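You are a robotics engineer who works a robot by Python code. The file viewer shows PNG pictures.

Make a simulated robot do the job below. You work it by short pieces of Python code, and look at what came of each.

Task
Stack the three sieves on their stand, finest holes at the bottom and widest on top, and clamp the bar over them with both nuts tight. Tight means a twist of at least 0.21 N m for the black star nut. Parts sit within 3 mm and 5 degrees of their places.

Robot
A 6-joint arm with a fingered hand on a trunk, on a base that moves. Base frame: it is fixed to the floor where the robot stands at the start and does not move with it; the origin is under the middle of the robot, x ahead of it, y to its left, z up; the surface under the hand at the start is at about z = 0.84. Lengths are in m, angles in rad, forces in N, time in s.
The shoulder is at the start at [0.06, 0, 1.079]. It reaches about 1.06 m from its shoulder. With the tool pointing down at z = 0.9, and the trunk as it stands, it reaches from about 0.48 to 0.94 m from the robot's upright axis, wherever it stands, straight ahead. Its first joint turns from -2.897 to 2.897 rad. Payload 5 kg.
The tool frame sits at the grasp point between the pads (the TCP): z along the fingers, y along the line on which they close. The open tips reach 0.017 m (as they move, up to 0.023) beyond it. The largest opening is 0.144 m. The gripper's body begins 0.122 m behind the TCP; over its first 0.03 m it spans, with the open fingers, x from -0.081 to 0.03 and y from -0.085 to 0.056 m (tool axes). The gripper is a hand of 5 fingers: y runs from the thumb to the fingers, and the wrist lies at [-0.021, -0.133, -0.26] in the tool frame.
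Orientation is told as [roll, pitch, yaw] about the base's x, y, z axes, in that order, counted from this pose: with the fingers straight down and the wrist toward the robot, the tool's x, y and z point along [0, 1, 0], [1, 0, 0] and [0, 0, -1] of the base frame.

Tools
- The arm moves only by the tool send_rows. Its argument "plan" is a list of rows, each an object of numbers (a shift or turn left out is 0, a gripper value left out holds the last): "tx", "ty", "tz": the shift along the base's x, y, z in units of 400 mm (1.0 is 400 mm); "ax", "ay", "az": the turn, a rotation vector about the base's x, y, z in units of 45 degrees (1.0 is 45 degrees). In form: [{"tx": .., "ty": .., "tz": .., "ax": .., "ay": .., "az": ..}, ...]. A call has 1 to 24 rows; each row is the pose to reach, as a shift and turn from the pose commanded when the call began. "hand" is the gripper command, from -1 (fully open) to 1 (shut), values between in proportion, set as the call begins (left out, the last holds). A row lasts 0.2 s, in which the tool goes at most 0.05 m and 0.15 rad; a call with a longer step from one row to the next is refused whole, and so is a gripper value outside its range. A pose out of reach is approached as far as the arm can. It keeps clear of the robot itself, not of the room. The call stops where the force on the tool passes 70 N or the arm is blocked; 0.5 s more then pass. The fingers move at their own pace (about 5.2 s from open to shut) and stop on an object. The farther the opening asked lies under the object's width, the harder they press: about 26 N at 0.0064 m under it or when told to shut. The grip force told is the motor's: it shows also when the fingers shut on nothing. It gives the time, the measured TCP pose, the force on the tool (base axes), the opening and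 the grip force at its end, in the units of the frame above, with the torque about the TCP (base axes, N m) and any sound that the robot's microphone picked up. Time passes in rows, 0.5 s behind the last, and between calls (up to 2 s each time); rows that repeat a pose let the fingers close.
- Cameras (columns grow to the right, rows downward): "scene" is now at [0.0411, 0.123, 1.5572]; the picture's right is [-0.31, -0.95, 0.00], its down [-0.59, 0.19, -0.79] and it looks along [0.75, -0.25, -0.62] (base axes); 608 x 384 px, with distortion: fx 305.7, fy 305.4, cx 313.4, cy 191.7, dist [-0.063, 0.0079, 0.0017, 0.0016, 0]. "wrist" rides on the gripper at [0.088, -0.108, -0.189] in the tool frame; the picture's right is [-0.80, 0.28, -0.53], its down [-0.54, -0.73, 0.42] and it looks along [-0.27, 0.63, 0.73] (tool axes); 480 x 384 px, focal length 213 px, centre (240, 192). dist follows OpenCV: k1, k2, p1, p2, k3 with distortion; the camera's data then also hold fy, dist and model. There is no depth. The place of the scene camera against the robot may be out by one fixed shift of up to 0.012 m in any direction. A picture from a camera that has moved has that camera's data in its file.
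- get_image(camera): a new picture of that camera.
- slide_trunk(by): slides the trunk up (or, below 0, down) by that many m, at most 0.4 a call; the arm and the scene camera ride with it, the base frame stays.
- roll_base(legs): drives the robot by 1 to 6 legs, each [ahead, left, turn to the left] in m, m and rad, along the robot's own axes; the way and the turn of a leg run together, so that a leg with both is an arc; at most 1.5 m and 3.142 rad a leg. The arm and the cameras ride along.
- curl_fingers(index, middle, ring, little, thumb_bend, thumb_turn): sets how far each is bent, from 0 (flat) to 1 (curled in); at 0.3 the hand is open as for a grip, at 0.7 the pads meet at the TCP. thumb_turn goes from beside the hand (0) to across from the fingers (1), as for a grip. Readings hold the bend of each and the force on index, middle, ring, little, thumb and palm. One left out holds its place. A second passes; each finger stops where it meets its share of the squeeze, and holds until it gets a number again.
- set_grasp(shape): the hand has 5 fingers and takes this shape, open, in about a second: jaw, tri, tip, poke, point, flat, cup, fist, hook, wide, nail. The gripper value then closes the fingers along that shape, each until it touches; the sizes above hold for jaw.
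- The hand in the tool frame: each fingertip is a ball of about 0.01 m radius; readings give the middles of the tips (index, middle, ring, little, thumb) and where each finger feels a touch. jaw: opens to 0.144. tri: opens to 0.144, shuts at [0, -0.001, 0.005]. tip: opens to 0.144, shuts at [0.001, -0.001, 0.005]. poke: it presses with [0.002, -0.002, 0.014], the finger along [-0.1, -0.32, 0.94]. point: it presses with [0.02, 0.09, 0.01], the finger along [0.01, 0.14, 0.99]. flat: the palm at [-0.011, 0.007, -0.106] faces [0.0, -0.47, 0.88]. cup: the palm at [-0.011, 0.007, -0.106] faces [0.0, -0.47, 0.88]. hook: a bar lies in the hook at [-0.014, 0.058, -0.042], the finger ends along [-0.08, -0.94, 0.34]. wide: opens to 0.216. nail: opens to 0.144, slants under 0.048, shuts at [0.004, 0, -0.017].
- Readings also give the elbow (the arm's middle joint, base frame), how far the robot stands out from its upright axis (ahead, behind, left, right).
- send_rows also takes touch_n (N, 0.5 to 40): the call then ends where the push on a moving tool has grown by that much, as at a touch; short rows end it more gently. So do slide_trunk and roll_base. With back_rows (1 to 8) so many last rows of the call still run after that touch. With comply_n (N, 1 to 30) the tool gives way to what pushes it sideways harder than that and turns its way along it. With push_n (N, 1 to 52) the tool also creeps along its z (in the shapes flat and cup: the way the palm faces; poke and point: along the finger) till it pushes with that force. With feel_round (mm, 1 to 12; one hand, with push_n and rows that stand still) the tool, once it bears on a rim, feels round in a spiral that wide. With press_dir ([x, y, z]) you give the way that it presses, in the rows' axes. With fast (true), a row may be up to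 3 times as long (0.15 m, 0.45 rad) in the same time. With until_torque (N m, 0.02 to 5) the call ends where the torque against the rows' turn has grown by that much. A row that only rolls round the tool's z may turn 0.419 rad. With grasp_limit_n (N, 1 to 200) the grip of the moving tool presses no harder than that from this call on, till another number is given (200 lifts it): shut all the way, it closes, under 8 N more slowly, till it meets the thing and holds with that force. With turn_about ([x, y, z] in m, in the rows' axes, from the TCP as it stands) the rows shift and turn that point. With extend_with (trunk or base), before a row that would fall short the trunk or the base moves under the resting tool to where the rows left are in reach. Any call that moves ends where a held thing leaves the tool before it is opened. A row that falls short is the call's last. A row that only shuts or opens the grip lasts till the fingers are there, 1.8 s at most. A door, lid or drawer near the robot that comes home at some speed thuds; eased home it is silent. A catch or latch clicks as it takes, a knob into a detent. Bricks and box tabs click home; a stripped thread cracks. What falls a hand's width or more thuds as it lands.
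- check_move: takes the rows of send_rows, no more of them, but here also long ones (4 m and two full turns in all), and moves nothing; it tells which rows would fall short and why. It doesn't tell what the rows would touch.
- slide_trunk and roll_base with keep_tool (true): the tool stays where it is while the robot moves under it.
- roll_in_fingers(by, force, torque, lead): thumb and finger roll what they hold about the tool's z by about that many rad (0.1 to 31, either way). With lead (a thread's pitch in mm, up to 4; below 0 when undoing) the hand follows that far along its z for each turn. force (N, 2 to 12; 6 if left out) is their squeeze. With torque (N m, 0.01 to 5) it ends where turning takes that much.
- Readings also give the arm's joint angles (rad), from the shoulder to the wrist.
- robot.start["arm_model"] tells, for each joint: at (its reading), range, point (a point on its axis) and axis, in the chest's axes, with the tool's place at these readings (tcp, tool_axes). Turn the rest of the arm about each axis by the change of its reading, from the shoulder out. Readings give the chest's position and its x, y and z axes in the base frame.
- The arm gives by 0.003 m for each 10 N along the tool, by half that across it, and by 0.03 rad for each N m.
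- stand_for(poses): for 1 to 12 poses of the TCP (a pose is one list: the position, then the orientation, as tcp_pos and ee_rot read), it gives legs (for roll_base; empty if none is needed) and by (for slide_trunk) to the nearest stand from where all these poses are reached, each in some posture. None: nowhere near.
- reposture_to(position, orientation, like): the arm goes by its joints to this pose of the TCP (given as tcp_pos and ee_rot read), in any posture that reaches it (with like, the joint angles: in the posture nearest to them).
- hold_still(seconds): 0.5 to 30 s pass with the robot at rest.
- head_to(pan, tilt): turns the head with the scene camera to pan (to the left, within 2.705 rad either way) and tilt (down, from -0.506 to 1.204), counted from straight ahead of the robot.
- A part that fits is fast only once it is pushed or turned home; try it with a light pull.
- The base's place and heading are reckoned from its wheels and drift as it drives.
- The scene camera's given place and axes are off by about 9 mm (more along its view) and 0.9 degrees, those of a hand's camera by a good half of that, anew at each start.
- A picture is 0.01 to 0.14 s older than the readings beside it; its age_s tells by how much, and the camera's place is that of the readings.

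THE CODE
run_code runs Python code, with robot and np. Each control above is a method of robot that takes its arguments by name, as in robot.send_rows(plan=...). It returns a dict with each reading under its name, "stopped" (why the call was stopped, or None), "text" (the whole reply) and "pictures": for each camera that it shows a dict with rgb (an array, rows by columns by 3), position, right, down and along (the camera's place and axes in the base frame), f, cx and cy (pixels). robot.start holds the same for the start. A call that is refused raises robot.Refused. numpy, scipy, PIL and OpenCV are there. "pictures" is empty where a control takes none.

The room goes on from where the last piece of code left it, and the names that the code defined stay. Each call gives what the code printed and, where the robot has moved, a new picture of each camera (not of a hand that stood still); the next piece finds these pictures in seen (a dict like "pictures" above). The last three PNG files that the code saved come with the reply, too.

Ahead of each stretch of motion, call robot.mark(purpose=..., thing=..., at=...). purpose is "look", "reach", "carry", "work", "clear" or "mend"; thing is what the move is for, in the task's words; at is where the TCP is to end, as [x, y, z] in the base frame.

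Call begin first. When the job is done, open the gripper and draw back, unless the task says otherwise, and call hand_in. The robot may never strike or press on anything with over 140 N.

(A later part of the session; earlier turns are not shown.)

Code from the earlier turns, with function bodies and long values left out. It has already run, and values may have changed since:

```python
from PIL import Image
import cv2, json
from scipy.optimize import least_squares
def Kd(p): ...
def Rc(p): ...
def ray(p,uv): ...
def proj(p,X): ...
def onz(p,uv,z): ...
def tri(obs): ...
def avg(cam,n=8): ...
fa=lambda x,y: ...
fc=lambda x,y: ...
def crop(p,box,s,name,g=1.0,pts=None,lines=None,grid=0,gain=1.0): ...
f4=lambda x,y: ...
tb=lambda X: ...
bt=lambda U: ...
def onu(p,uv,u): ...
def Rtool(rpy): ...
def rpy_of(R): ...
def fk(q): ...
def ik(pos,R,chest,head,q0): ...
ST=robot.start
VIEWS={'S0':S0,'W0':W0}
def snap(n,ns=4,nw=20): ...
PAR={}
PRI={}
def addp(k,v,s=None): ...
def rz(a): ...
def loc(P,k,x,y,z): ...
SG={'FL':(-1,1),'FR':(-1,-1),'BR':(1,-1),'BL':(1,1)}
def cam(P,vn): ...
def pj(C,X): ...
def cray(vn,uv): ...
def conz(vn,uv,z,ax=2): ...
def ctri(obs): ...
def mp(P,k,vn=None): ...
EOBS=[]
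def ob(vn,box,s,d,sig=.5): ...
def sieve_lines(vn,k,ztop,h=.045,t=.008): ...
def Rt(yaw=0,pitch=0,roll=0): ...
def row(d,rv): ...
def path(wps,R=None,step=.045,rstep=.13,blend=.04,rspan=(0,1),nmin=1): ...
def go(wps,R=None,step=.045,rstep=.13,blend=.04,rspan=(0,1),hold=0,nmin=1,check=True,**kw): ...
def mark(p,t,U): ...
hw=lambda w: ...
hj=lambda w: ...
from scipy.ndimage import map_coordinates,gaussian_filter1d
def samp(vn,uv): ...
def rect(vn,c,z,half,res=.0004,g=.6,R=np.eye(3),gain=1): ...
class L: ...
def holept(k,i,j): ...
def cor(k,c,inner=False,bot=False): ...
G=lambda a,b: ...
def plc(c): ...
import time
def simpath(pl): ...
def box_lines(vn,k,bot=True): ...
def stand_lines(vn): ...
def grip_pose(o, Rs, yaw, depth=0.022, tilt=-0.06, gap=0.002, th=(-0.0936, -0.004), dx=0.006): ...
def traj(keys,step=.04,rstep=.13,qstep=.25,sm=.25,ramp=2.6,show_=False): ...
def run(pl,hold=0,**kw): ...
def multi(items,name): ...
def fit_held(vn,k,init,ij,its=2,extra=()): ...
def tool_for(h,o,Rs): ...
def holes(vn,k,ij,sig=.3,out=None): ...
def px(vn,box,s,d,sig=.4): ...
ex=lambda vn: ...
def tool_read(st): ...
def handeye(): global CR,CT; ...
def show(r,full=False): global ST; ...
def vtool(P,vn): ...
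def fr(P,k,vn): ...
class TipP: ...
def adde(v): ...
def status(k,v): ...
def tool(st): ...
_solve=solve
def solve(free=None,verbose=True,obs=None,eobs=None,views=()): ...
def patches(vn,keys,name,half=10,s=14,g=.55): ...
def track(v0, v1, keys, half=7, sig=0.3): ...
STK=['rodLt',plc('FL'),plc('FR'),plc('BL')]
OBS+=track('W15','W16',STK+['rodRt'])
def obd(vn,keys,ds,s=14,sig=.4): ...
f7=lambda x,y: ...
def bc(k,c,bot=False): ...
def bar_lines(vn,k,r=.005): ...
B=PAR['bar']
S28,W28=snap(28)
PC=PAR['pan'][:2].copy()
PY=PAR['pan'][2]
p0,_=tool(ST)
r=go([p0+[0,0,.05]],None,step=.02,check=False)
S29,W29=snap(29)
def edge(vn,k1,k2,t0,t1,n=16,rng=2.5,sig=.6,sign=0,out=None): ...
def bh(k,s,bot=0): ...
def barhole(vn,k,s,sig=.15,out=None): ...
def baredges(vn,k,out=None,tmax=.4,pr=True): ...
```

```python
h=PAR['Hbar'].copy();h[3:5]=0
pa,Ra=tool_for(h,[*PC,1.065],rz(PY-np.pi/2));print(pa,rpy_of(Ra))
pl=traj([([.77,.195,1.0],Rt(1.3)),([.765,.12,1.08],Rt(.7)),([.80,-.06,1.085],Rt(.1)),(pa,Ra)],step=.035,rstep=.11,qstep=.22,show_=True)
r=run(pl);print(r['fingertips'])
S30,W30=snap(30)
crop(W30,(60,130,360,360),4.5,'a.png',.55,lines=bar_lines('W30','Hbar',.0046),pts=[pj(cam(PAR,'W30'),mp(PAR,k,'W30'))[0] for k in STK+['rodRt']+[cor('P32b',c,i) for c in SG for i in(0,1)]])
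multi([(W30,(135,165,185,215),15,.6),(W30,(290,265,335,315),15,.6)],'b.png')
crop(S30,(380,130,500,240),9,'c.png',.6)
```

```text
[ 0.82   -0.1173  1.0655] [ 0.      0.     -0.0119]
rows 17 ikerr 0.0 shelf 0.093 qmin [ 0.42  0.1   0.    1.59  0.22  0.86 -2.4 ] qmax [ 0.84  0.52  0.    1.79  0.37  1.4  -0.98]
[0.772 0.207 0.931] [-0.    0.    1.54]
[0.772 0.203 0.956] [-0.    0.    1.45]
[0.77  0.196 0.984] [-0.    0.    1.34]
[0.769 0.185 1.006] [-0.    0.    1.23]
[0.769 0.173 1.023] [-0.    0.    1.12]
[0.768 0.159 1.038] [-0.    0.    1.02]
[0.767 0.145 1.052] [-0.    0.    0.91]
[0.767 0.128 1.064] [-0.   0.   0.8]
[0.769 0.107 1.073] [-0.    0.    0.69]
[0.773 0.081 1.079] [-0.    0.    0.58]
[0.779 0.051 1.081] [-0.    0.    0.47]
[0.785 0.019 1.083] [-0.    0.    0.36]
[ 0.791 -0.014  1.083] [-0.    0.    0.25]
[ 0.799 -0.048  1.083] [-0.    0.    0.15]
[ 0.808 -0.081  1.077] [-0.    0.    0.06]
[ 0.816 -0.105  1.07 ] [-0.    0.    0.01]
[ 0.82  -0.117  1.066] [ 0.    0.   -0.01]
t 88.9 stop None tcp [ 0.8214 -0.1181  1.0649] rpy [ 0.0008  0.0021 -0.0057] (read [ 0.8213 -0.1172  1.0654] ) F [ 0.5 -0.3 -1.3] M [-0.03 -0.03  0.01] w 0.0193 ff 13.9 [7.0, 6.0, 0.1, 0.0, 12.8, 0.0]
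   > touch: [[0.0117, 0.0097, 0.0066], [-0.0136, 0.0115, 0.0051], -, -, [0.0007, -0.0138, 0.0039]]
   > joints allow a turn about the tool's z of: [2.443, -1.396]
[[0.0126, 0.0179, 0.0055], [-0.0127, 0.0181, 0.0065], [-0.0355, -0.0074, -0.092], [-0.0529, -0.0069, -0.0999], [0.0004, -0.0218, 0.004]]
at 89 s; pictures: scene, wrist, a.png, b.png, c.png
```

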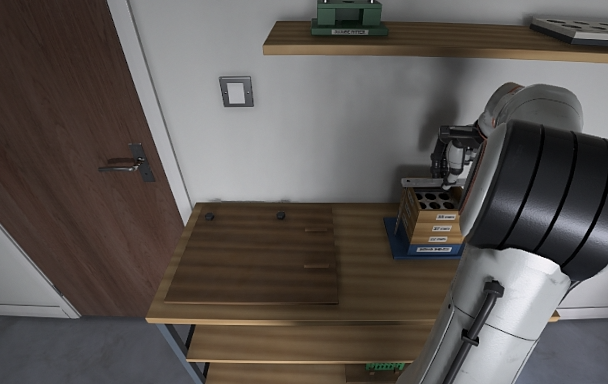

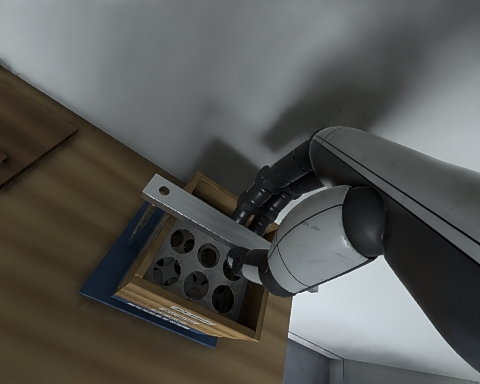

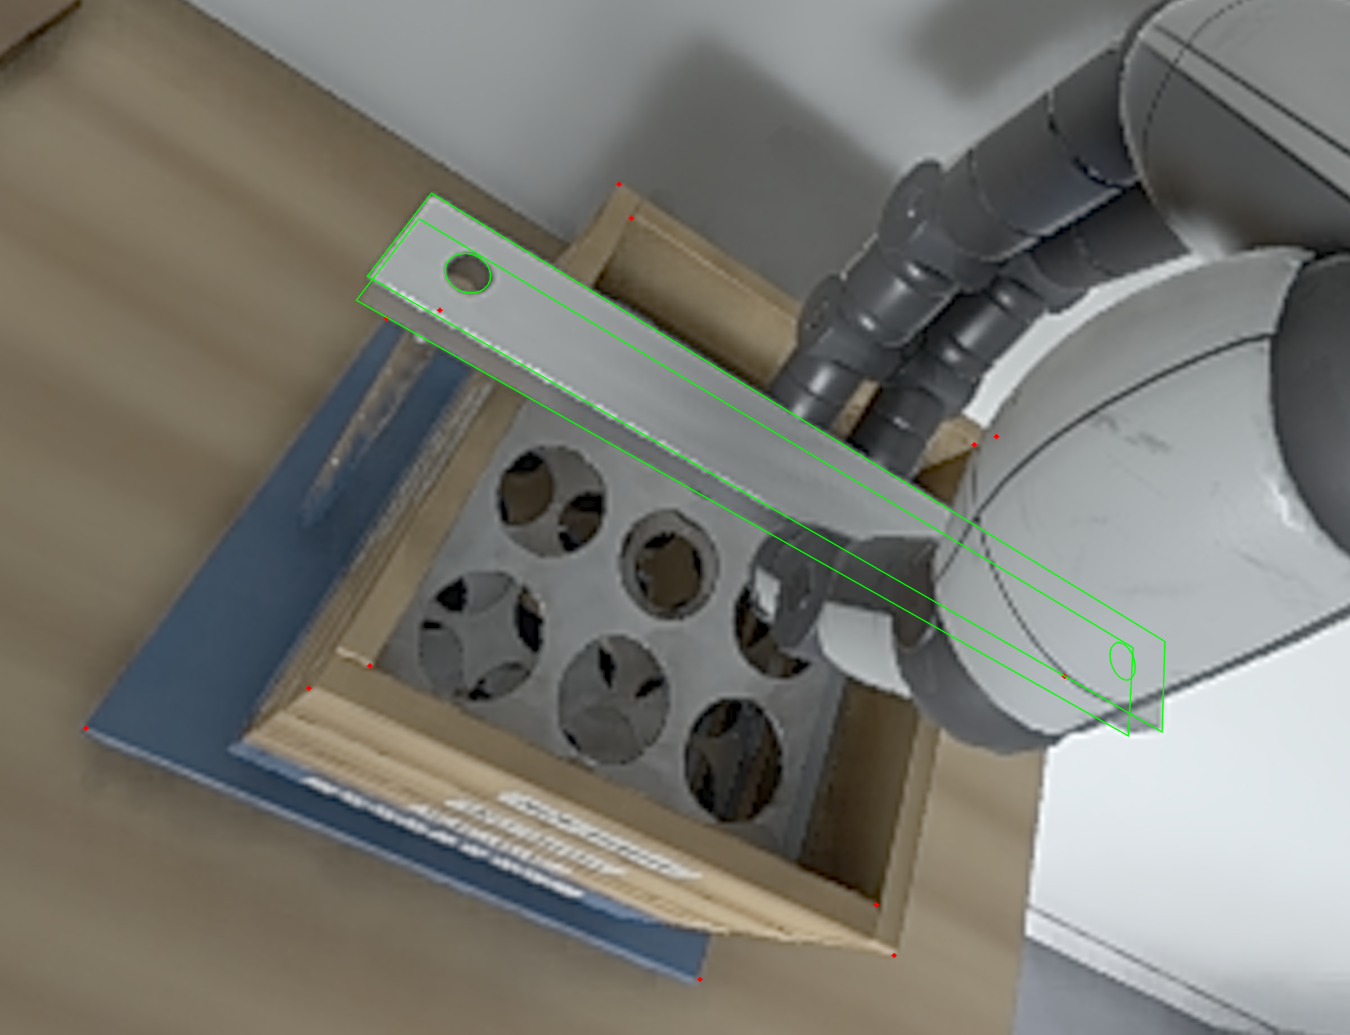

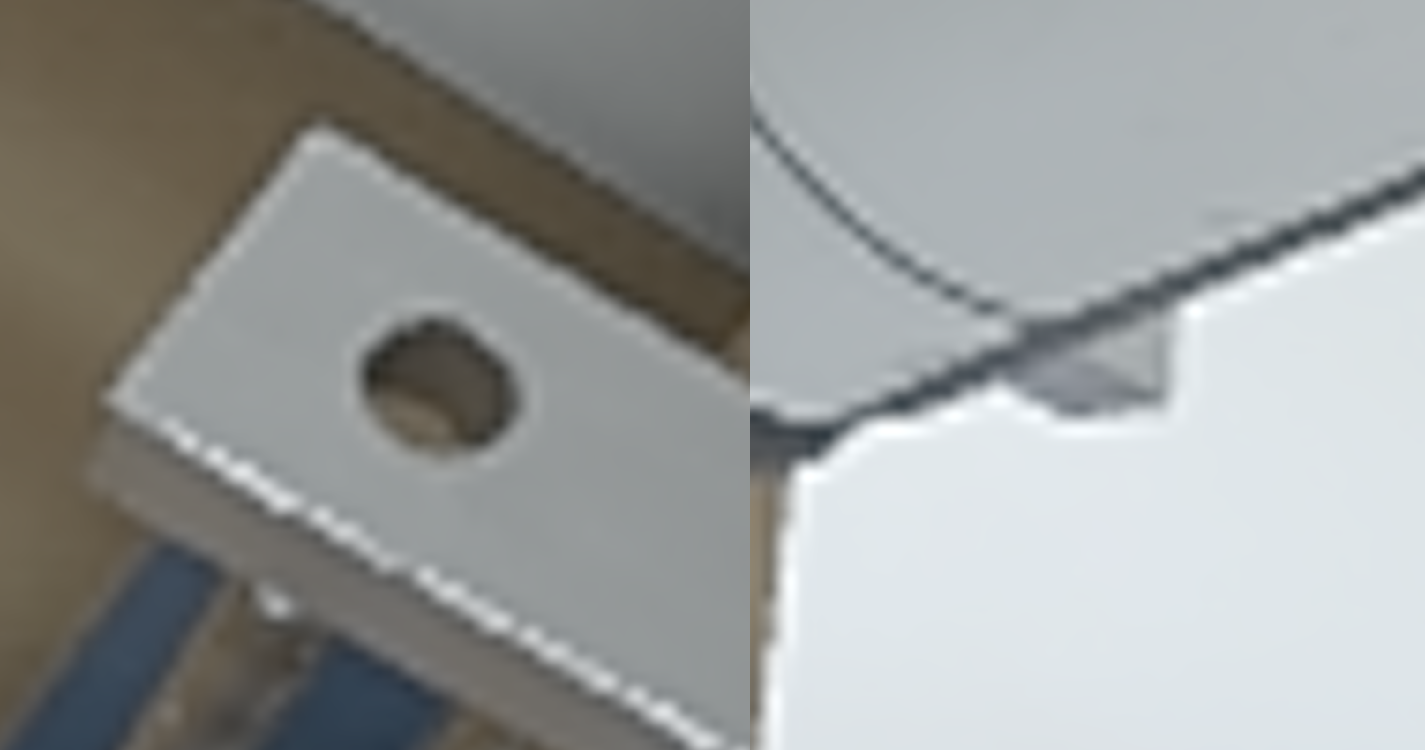

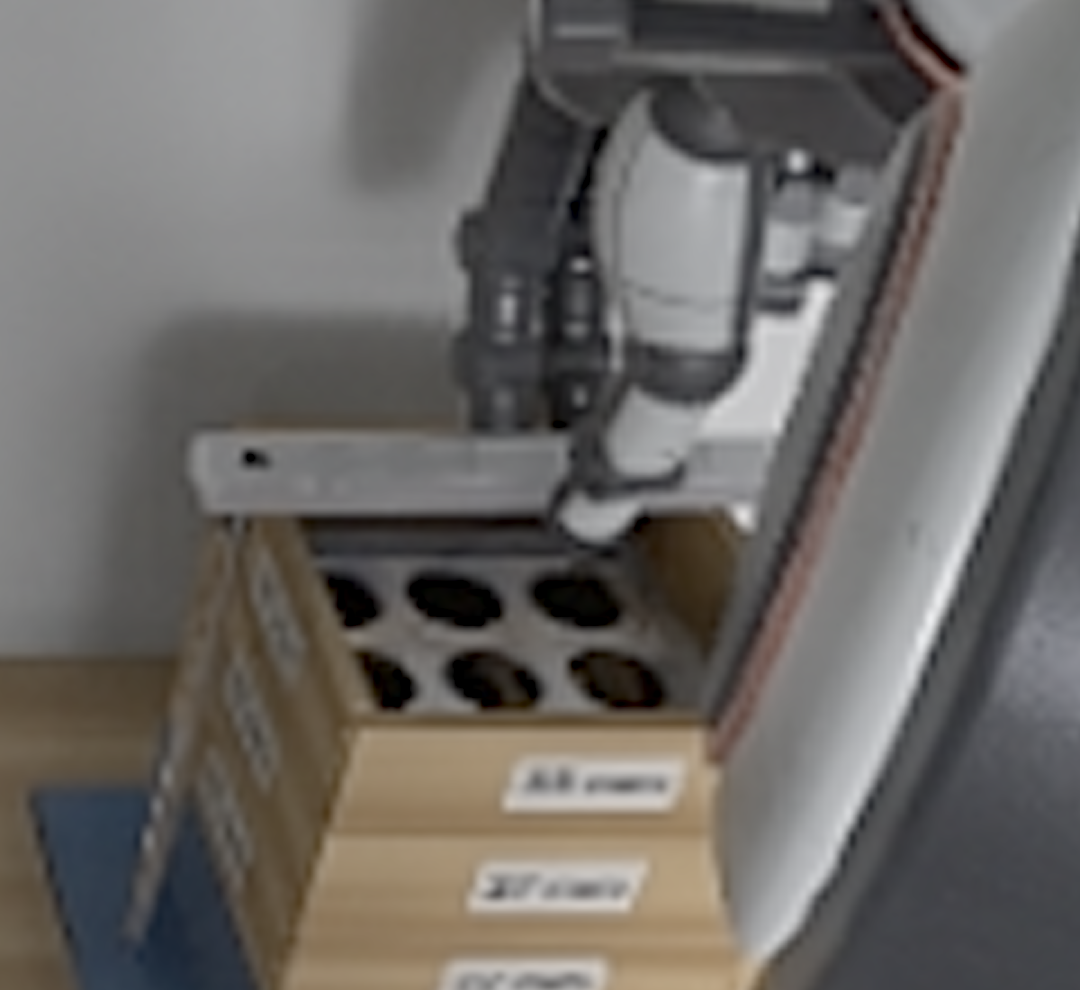

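```python
def rodline(vn,side,z0,z1,n=10,sig=.5):
    C=cam(PAR,vn);A=mp(PAR,'rod'+side+'t');Bb=mp(PAR,'rod'+side+'b');t=(A[2]-np.linspace(z0,z1,n))/(A[2]-Bb[2]);nv=np.cross(A-C[0],[0,0,1]);nv/=np.linalg.norm(nv)
    s=np.arange(-80,81)*1e-4;uv=[];es=[]
    for tt in t:
        X=A+tt*(Bb-A);I=sum(samp(vn,pj(C,X+[0,0,dz]+s[:,None]*nv)) for dz in(-.002,-.001,0,.001,.002))/5
        g=np.linalg.norm(np.gradient(gaussian_filter1d(I,3,axis=0),axis=0),axis=1)**.5
        c=np.arange(60,101);sc=np.max([g[c-r_]+g[c+r_] for r_ in range(36,43)],0);e=s[c[sc.argmax()]];es.append(e);uv.append(pj(C,X+e*nv)[0])
    q=pj(C,[A+t[0]*(Bb-A),A+t[-1]*(Bb-A)]);d=q[1]-q[0];d/=np.linalg.norm(d)
    EOBS.append((vn,'rod'+side+'t','rod'+side+'b',t,np.array(uv),np.tile([-d[1],d[0]],(n,1)),sig));print(vn,side,(np.array(es)*1e3).round(1))
for v,sd,z0,z1 in[('W7','L',.99,1.025),('W7','R',.94,1.025),('W8','L',.99,1.025),('W8','R',.93,1.02),('W9','L',.92,.97),('W9','R',.93,.99),('W6','L',.96,1.025),('W10','L',.98,1.025),('W11','L',.97,1.025),('W10','R',1.0,1.025),('W11','R',1.0,1.02),('W15','R',1.025,1.04),('W16','R',1.015,1.04),('W16','L',1.0,1.025),('W1','R',.93,1.03),('S2','R',.98,1.03)]: rodline(v,sd,z0,z1)
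adde('W30')
def rimedges(vn,out=None,sp=None,pr=True):
    k='P32b'
    for a,b,i,t0,t1 in sp or [('FL','FR',0,.05,.95),('FL','FR',1,.05,.95),('FL','BL',1,.05,.35),('FR','BR',0,.03,.28),('FR','BR',1,.03,.28),('BL','BR',0,.04,.33)]:
        e=edge(vn,cor(k,a,i),cor(k,b,i),t0,t1,n=10,rng=1.8,out=out)
        if pr: print(a,b,i,e)
rimedges('W30');rimedges('W26',sp=[('FL','FR',0,.05,.75),('FL','FR',1,.05,.75),('FL','BL',1,.05,.6),('BL','BR',0,.04,.95),('FR','BR',1,.75,.97)])
obd('W30',[plc('FL'),plc('FR')],[(-1,0),(-1,0)],4.5)
PRI['P32b']=(PRI['P32b'][0],np.array([.003,.003,.002,.001,.001,.01]));PRI['P27b']=(PRI['P27b'][0],np.array([.003,.003,.002,.001,.001,.01]))
t0=time.time();solve(verbose=['Wr','Wt','Wf','pan','zp','zrod','hd','h','P22b','P27b','P32b','Hbar','bth','bw','bl','eW30','nutL','nutR','zn','zb','zbar']);print(time.time()-t0)
def barstat(v):
    status('Hbar',v)
    for s,k in[(-1,'rodLt'),(1,'rodRt')]: print(k,'hole bottom - rod top (mm)',(1e3*(bh('Hbar',s,1)(PAR,v)-mp(PAR,k))).round(2))
barstat('W30')
```

```text
W7 L [0.2 0.2 0.1 0.1 1.7 0.7 0.6 0.1 0.1 0. ]
W7 R [ 0.3  0.1 -0.3 -0.1  0.2  0.4  0.  -0.4  0.5 -0.1]
W8 L [-0.2 -0.2 -0.2 -0.2 -0.2 -0.2 -0.2 -0.2 -0.2 -0.2]
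W8 R [-0.2  0.1 -0.1 -0.2  0.2 -0.2 -0.2  0.  -0.1 -0.8]
W9 L [0.4 0.3 0.3 0.1 0.4 0.6 0.5 0.8 0.7 0.9]
W9 R [0.5 0.6 0.5 0.6 0.7 0.9 0.6 0.8 0.8 0.9]
W6 L [ 0.2  0.5 -1.   0.9  0.6 -0.1 -0.3 -0.2 -0.2 -0.3]
W10 L [0.4 0.3 0.4 0.3 0.2 0.2 0.1 0.3 0.2 0.3]
W11 L [0.5 0.8 0.5 0.5 0.5 0.6 0.7 0.7 0.6 0.7]
W10 R [0.5 0.4 0.5 0.5 0.5 0.4 0.4 0.4 0.4 0.4]
W11 R [ 1.9  1.9  1.8  1.8  1.3  2.   2.   1.7  1.8 -2. ]
W15 R [ 0.5  0.8  1.1  0.9  0.8  0.6  0.3  0.  -0.2  0.4]
W16 R [0.8 0.3 0.1 0.5 1.  0.9 0.7 0.6 0.6 0.6]
W16 L [0.9 0.6 0.2 0.  0.3 0.2 0.2 0.2 0.3 0.2]
W1 R [0.6 0.2 2.  0.8 1.  0.3 0.8 0.5 0.6 0.3]
S2 R [ 0.8  0.9 -0.3  0.2  0.3  0.1  0.   0.  -0.1  0.2]
FL FR 0 [-0.9 -0.7 -0.7 -0.8  1.5  1.3 -0.7 -0.9 -0.9 -1.1]
FL FR 1 [ 0.5  0.3  0.5 -0.8  0.8  0.9 -1.8 -0.   0.1 -0.3]
FL BL 1 [0.2 0.2 0.4 0.  0.9 0.9 0.9 0.4 0.2 0.1]
FR BR 0 [0.7 0.7 0.7 0.8 0.7 0.6 0.5 0.7 0.7 0.5]
FR BR 1 [0.9 0.8 0.8 0.9 0.9 0.9 0.8 0.8 0.7 0.7]
BL BR 0 [-0.3 -0.4 -0.3 -0.3 -0.4 -0.4 -0.3 -0.2 -0.3 -0.3]
FL FR 0 [-1.  -1.  -1.  -1.1 -1.1 -1.2 -1.2 -1.2 -1.3 -1.3]
FL FR 1 [-1.8 -0.4  0.5 -0.2  0.3 -0.1 -0.4 -0.4 -0.5 -0.5]
FL BL 1 [0.7 0.5 0.6 1.7 1.2 1.1 1.1 1.3 0.3 0.3]
BL BR 0 [-0.1 -0.4 -0.4  1.8  1.8  1.8  1.8 -0.5 -0.5 -0.5]
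FR BR 1 [1.  1.  1.  0.9 0.9 0.9 0.9 0.9 0.9 0.8]
Wr [-0.0009  0.0013  0.0041]
Wt [-0.0058  0.0013  0.0041]
Wf [-0.0021]
pan [ 0.8176 -0.1182  0.0042]
zp [0.8953]
zrod [1.0452]
hd [0.0952]
h [0.0412]
P22b [ 0.8181 -0.1186  0.9383 -0.006   0.003   0.0029]
P27b [ 0.8194 -0.1182  0.9794  0.0001 -0.      0.0011]
P32b [ 0.8196 -0.1186  1.0223 -0.0004  0.0004  0.0002]
Hbar [-0.0019 -0.0007  0.0002 -0.0115  0.0032 -1.5532]
bth [0.0113]
bw [0.012]
bl [0.1102]
eW30 [-0.0002 -0.0001 -0.0002  0.0002  0.0004 -0.0004]
nutL [0.8909 0.5714]
nutR [0.8965 0.337 ]
zn [0.8652]
zb [0.851]
zbar [0.8702]
55.11922740936279
Hbar at [ 0.8193 -0.1189  1.0649] rpy [-0.0119 -0.0042 -1.5593]
rodLt hole bottom - rod top (mm) [ 0.82 -0.81  7.98]
rodRt hole bottom - rod top (mm) [ 2.2  -0.8   8.77]
at 89 s; pictures: none, as the robot has not moved
```

```python
REFS={}
def localize(vn,ref='W30',pr=False):
    # camera correction from the top sieve's rim edges and base plate corners, relative to the reference view
    adde(vn);k='P32b'
    sp=[(cor(k,'FL',1),cor(k,'FR',1),.05,.95),(cor(k,'FL'),cor(k,'FR'),.03,.97),(cor(k,'FL',1),cor(k,'BL',1),.05,.33),(cor(k,'FR'),cor(k,'BR'),.03,.25),(cor(k,'FR',1),cor(k,'BR',1),.03,.22),(cor(k,'BL'),cor(k,'BR'),.04,.28),(plc('FL'),plc('BL'),.05,.7),(plc('FL'),plc('FR'),.05,.95)]
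    eo=[];s=np.arange(-3,3.01,.25)
    for a,b,t0,t1 in sp:
        for ta,tb_ in[(t0,(t0+t1)/2),((t0+t1)/2,t1)]:
            t=np.linspace(ta,tb_,30)
            def geo(v):
                A=mp(PAR,a,v);q=pj(cam(PAR,v),A+t[:,None]*(mp(PAR,b,v)-A));d=q[-1]-q[0];d/=np.linalg.norm(d);return q,np.array([-d[1],d[0]])
            def prof(v,q,n,e):
                I=samp(v,q[:,None]+(s+e)[None,:,None]*n).mean(0);I=np.gradient(I,axis=0);return I/np.linalg.norm(I)
            T_=prof(ref,*geo(ref),0);q,n=geo(vn);es=np.arange(-2.5,2.51,.05);c=np.array([(prof(vn,q,n,e)*T_).sum() for e in es]);e=es[c.argmax()]
            if pr: print(a,b,round(e,2),round(c.max(),2),end='; ')
            if c.max()>.8: eo.append((vn,a,b,t[[15]],q[[15]]+e*n,n[None],.15))
    _solve(['e'+vn],False,[],eo);print('loc',len(eo),PAR['e'+vn])
def barstep(v,zl,zr,du=(0,0),nrows=2,**kw):
    dl=mp(PAR,'rodLt')+[du[0],0,zl]-bh('Hbar',-1,1)(PAR,v);dr=mp(PAR,'rodRt')+[du[1],0,zr]-bh('Hbar',1,1)(PAR,v)
    d=(dl+dr)/2;rv=np.array([(dl[2]-dr[2])/.19,0,-(dl[0]-dr[0])/.19]);print('move',d,rv)
    r=robot.send_rows(plan=[row(d*[1,1,(i+1)/nrows],rv) for i in range(nrows)],**kw);show(r);return r
r=barstep('W30',.0018,.0033)
S31,W31=snap(31);localize('W31',pr=True);barhole('W31','Hbar',-1,out=[]);barstat('W31')
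multi([(W31,(135,165,185,215),15,.6),(W31,(290,265,335,315),15,.6)],'b.png')
```

```text
move [-0.0015  0.0008 -0.0058] [-0.0037  0.     -0.0073]
t 89.6 stop None tcp [ 0.8201 -0.118   1.0589] rpy [-0.0017 -0.0016 -0.0184] (read [ 0.8197 -0.1165  1.0592] ) F [ 0.1 -0.4 -1.1] M [0.03 0.04 0.05] w 0.0193 ff 13.7 [6.9, 6.0, 0.0, 0.1, 12.8, 0.1]
   > touch: [[0.0113, 0.009, 0.0059], [-0.0137, 0.0108, 0.0053], -, -, [0.0003, -0.0151, 0.0034]]
   > joints allow a turn about the tool's z of: [2.443, -1.571]
P32b:FLi P32b:FRi -0.05 0.89; P32b:FLi P32b:FRi -0.5 1.0; P32b:FL P32b:FR -0.4 0.97; P32b:FL P32b:FR -0.55 0.99; P32b:FLi P32b:BLi 0.5 0.99; P32b:FLi P32b:BLi 0.3 0.98; P32b:FR P32b:BR 0.2 1.0; P32b:FR P32b:BR 0.2 1.0; P32b:FRi P32b:BRi 0.15 1.0; P32b:FRi P32b:BRi 0.1 1.0; P32b:BL P32b:BR 0.25 0.99; P32b:BL P32b:BR 0.2 1.0; pan:plFL pan:plBL 0.85 1.0; pan:plFL pan:plBL 0.75 1.0; pan:plFL pan:plFR -0.2 0.98; pan:plFL pan:plFR -0.45 1.0; loc 16 [-0.0003  0.0001  0.0009  0.0024 -0.0001 -0.0015]
hole r 4.76 [163.8671 190.3709]
Hbar at [ 0.8178 -0.1182  1.0598] rpy [-0.0078 -0.0045 -1.5732]
rodLt hole bottom - rod top (mm) [ 0.72 -0.12  2.86]
rodRt hole bottom - rod top (mm) [-0.54 -0.12  3.72]
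at 90 s; pictures: scene, wrist, b.png
```

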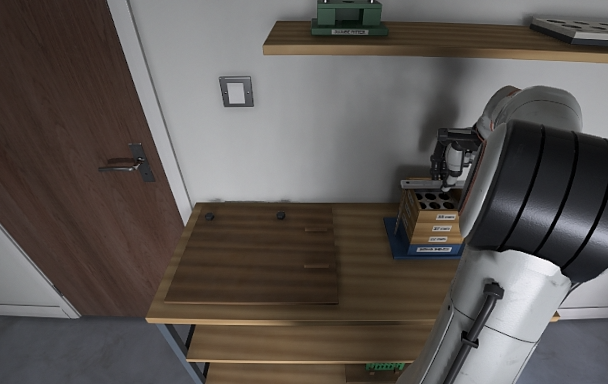

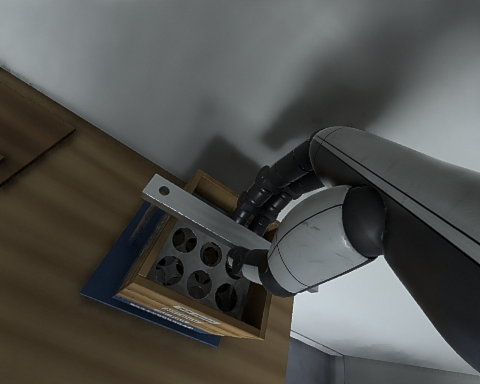

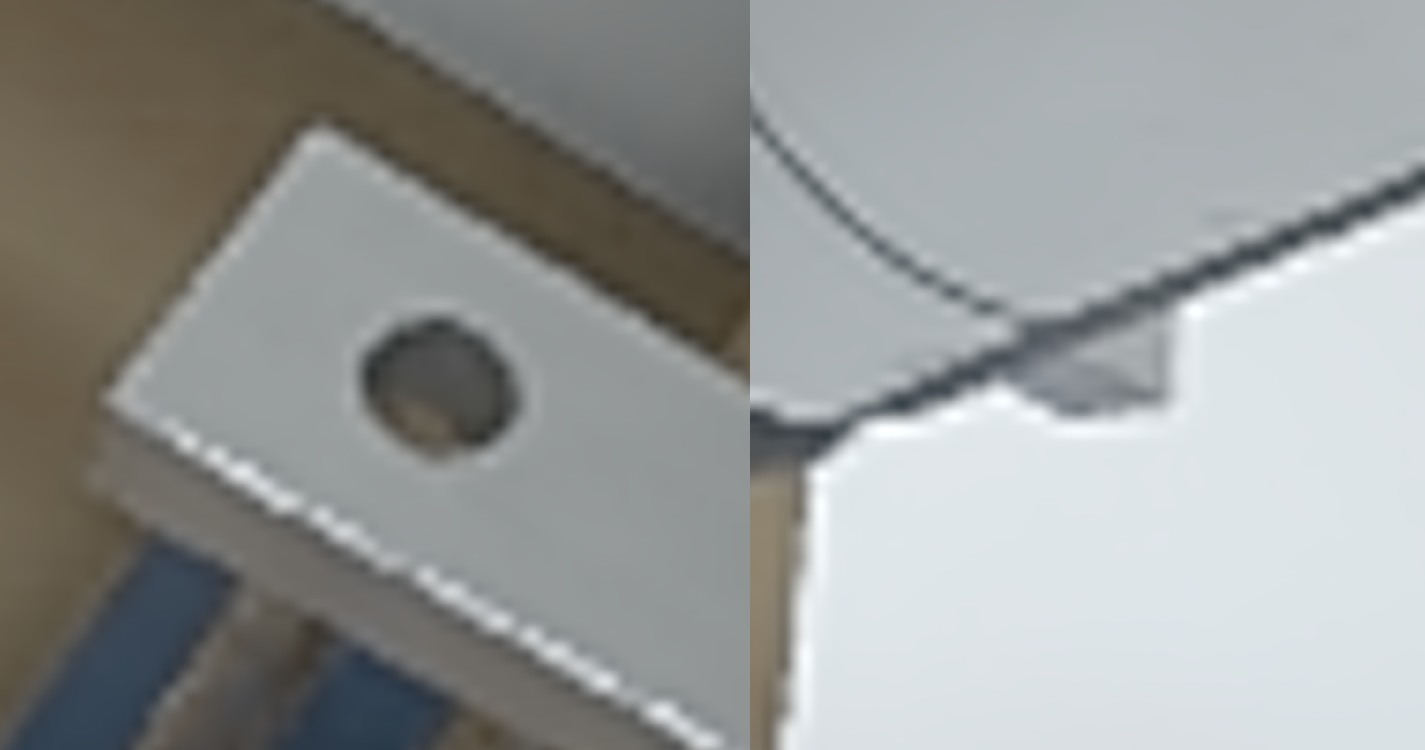

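```python
pl=[row([-.0001,.0001,z],[0,0,.0035]) for z in(-.0015,-.003,-.0045,-.006,-.0075)]
r=robot.send_rows(plan=pl,touch_n=2.5);show(r)
S32,W32=snap(32);localize('W32');barhole('W32','Hbar',-1,out=[]);barstat('W32')
multi([(W32,(135,165,185,215),15,.6),(W32,(290,265,335,315),15,.6)],'b.png')
```

```text
t 91.0 stop None tcp [ 0.8184 -0.1163  1.0503] rpy [ 0.0014 -0.0012 -0.0174] (read [ 0.819  -0.1167  1.0515] ) F [-0.5  0.3 -1.1] M [ 0.01 -0.01 -0.02] w 0.0193 ff 14.0 [6.9, 5.9, 0.0, 0.0, 12.8, 0.0]
   > touch: [[0.0125, 0.0092, 0.0056], [-0.013, 0.0111, 0.0052], -, -, [0.0003, -0.0144, 0.004]]
   > joints allow a turn about the tool's z of: [2.443, -1.571]
loc 16 [ 0.0013 -0.0011  0.0019 -0.0001 -0.0009 -0.002 ]
hole r 4.67 [163.8003 190.4097]
Hbar at [ 0.8178 -0.1183  1.0525] rpy [-0.0073 -0.0039 -1.5726]
rodLt hole bottom - rod top (mm) [ 0.62 -0.21 -4.41]
rodRt hole bottom - rod top (mm) [-0.52 -0.21 -3.67]
at 91 s; pictures: scene, wrist, b.png
```

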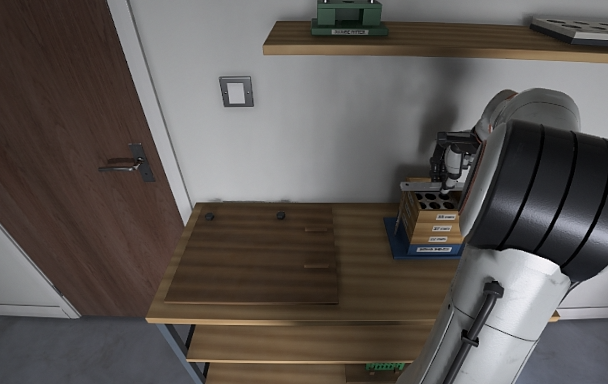

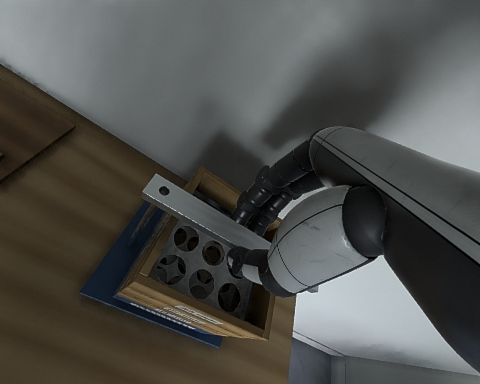

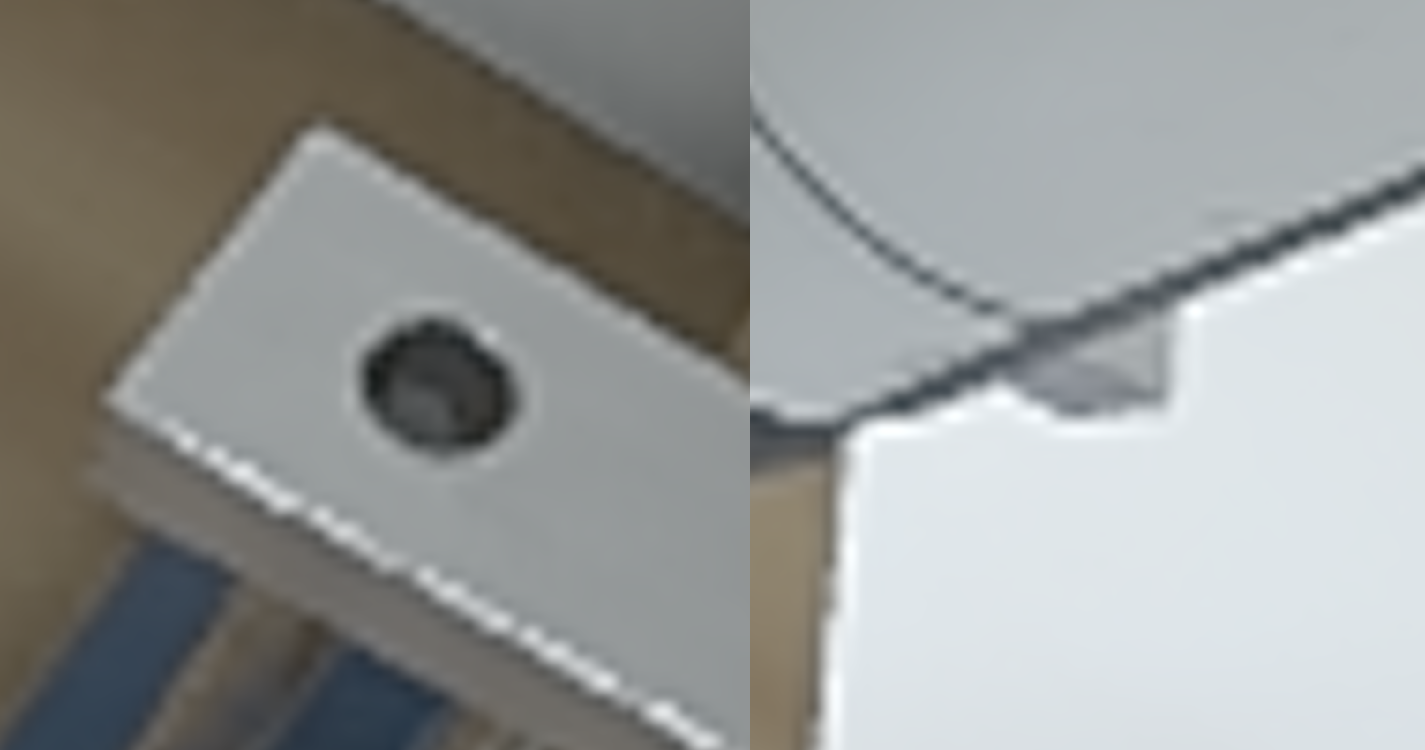

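```python
pl=[row([0,0,z],[0,0,0]) for z in(-.003,-.007,-.011,-.015,-.018,-.0205,-.0225)]
r=robot.send_rows(plan=pl,touch_n=4);show(r)
S33,W33=snap(33);localize('W33');barhole('W33','Hbar',-1,out=[]);barstat('W33')
multi([(W33,(135,165,185,215),15,.6),(W33,(290,265,335,315),15,.6)],'b.png')
crop(S33,(380,130,500,240),9,'c.png',.6)
```

```text
t 93.3 stop stopped in row 7: the force on the tool changed by as much as was asked; the commanded pose now lies on the row's line, as far along as the tool got tcp [ 0.8189 -0.1178  1.032 ] rpy [-0.0016 -0.003  -0.0183] (read [ 0.8195 -0.1166  1.033 ] ) F [-0.2 -1.5  0.2] M [ 0.   -0.01  0.01] w 0.0193 ff 14.1 [7.1, 6.2, 0.1, 0.1, 13.1, 0.1]
   > touch: [[0.0117, 0.0093, 0.0062], [-0.0132, 0.0113, 0.0051], -, -, [-0.0002, -0.0144, 0.0045]]
   > joints allow a turn about the tool's z of: [2.618, -1.571]
   > stopped in row 7: the force on the tool changed by as much as was asked; the commanded pose now lies on the row's line, as far along as the tool got
loc 16 [ 0.0004 -0.0004  0.0015  0.0016 -0.0009 -0.0014]
hole r 4.95 [164.0944 189.9177]
Hbar at [ 0.8174 -0.1187  1.0336] rpy [-0.0055 -0.0052 -1.5729]
rodLt hole bottom - rod top (mm) [  0.32  -0.6  -23.43]
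rodRt hole bottom - rod top (mm) [ -0.89  -0.6  -22.43]
at 93 s; pictures: scene, wrist, b.png, c.png
```

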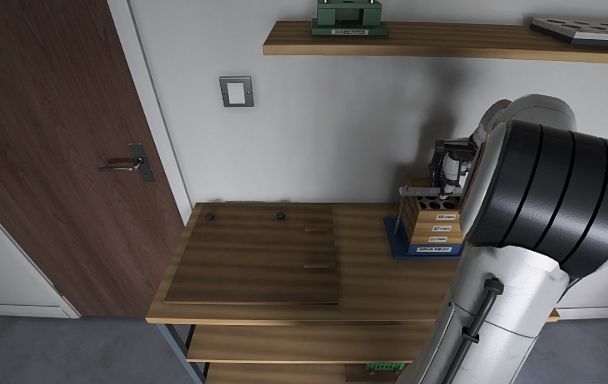

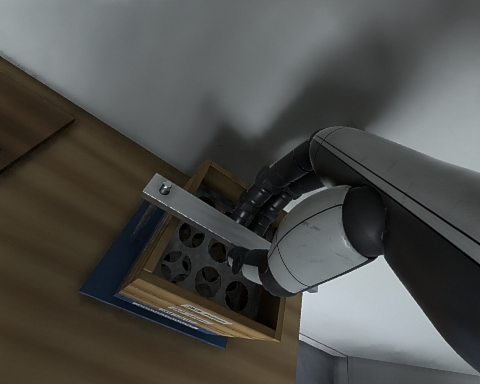

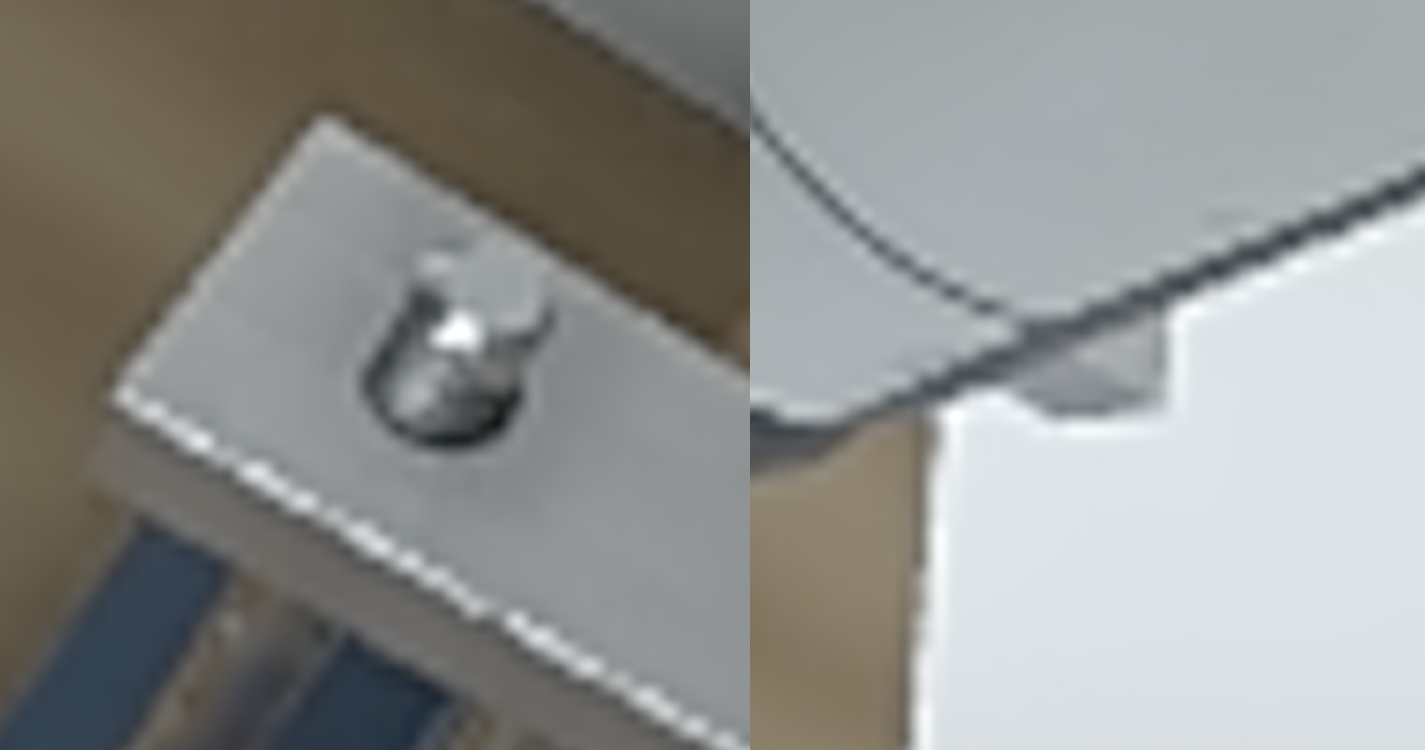

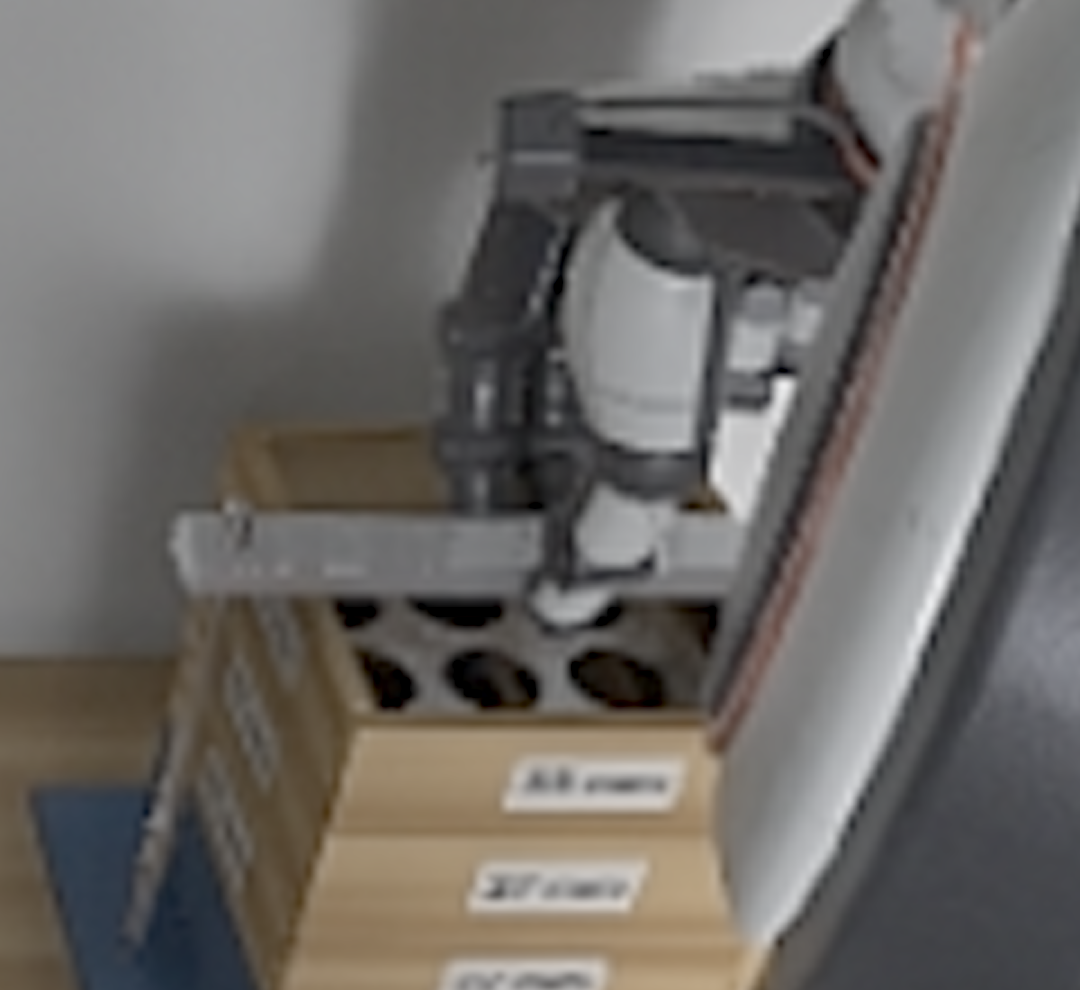

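```python
def face(vn,side='F',res=.0002):
    zz=np.arange(1.04,.835,-res);yy=np.arange(.085,-.085,-res*2);Z,Y=np.meshgrid(zz,yy,indexing='ij');o,R=fr(PAR,'pan',vn);a=PAR['a'][0]
    X=np.c_[-a+0*Y.ravel(),Y.ravel(),0*Y.ravel()] if side=='F' else np.c_[Y.ravel(),a+0*Y.ravel(),0*Y.ravel()]
    X=X@R.T+[o[0],o[1],0];X[:,2]=Z.ravel();uv=pj(cam(PAR,vn),X).reshape(*Z.shape,2).astype(np.float32)
    b=cv2.remap(VIEWS[vn]['rgbf'].astype(np.float32),uv[...,0],uv[...,1],cv2.INTER_CUBIC);b=(255*np.clip(b/255,0,1)**.55).astype(np.uint8)
    for z in[.852,.8955,.9377,.9799,1.0221]:
        j=int((1.04-z)/res);b[j,::6]=[255,0,0];b[j,1::6]=[255,0,0]
    print(vn,R.T@(cam(PAR,vn)[0]-[o[0],o[1],0]));return b
Image.fromarray(np.hstack([face('W26'),face('W19'),face('S33')])).save('a.png')
```

```text
W26 [-0.1547  0.0934  1.2498]
W19 [-0.1424  0.0912  1.1931]
S33 [-0.6528  0.3521  1.5481]
at 93 s; pictures: a.png
```

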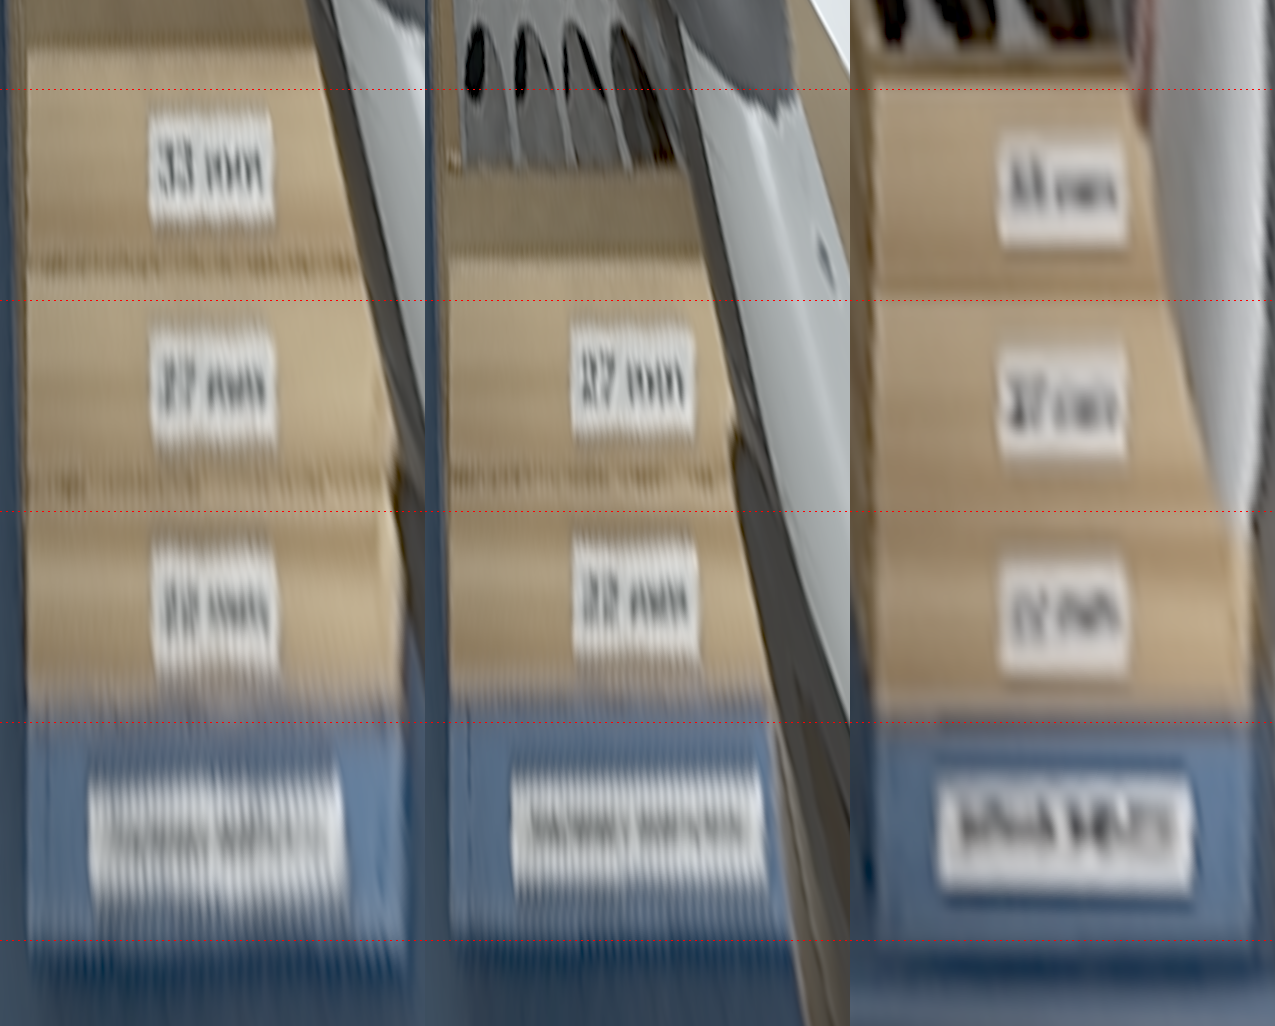

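```python
p0,_=tool(ST)
mark('clear','bar',p0+[-.01,0,.05])
r=robot.send_rows(plan=[row([0,0,0],[0,0,0])],hand=hj(.04));show(r)
p0,_=tool(ST)
r=go([p0+[0,0,.03],p0+[-.012,.012,.048]],None,step=.025,blend=.012,check=False,hand=hj(.07))
S34,W34=snap(34)
crop(W34,(60,130,360,360),4.5,'a.png',.55)
ims=[np.hstack([rect(v,PAR[k],.866,.03,.0002,.5) for v in vs]) for k,vs in[('nutL',['W2','W3','W4','W13','W20']),('nutR',['W0','W1','W6','S27','S34'])]]
Image.fromarray(np.vstack(ims)).save('b.png')
def side(vn,c,half=.014,res=.00005,g=.6,zh=None):
    C=cam(PAR,vn);c=np.array(c);n=np.cross(c-C[0],[0,0,1]);n/=np.linalg.norm(n);t=np.arange(-half,half,res);tz=t if zh is None else np.arange(-zh,zh,res);Z,Y=np.meshgrid(-tz,t,indexing='ij')
    uv=pj(C,c+Y.reshape(-1,1)*n+Z.reshape(-1,1)*[0,0,1]).reshape(*Z.shape,2).astype(np.float32)
    return (255*np.clip(cv2.remap(VIEWS[vn]['rgbf'].astype(np.float32),uv[...,0],uv[...,1],cv2.INTER_CUBIC)/255,0,1)**g).astype(np.uint8)
c=mp(PAR,'rodLt')-[0,0,.007]
Image.fromarray(np.hstack([side('W8',c),side('W11',c),side('W21',[*PAR['nutL'],.858],.028,.0001)])).save('c.png')
```

```text
t 95.0 stop None tcp [ 0.8188 -0.1174  1.032 ] rpy [-0.0017 -0.0023 -0.0181] (read [ 0.8194 -0.1163  1.0329] ) F [0.3 0.5 0.4] M [0.01 0.03 0.  ] w 0.0403 ff 0.1 [0.0, 0.0, 0.0, 0.0, 0.0, 0.1]
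   > mean force: [0.03, -0.2, 0.4]
   > joints allow a turn about the tool's z of: [2.618, -1.571]
t 96.4 stop None tcp [ 0.8073 -0.1075  1.0811] rpy [-0.0028 -0.0032 -0.0184] (read [ 0.8067 -0.1064  1.0813] ) F [-0.2  0.3  0.2] M [-0.03 -0.    0.01] w 0.0686 ff 0.0 [0.0, 0.0, 0.1, 0.0, 0.0, 0.0]
   > joints allow a turn about the tool's z of: [2.443, -1.571]
at 96 s; pictures: scene, wrist, a.png, b.png, c.png
```

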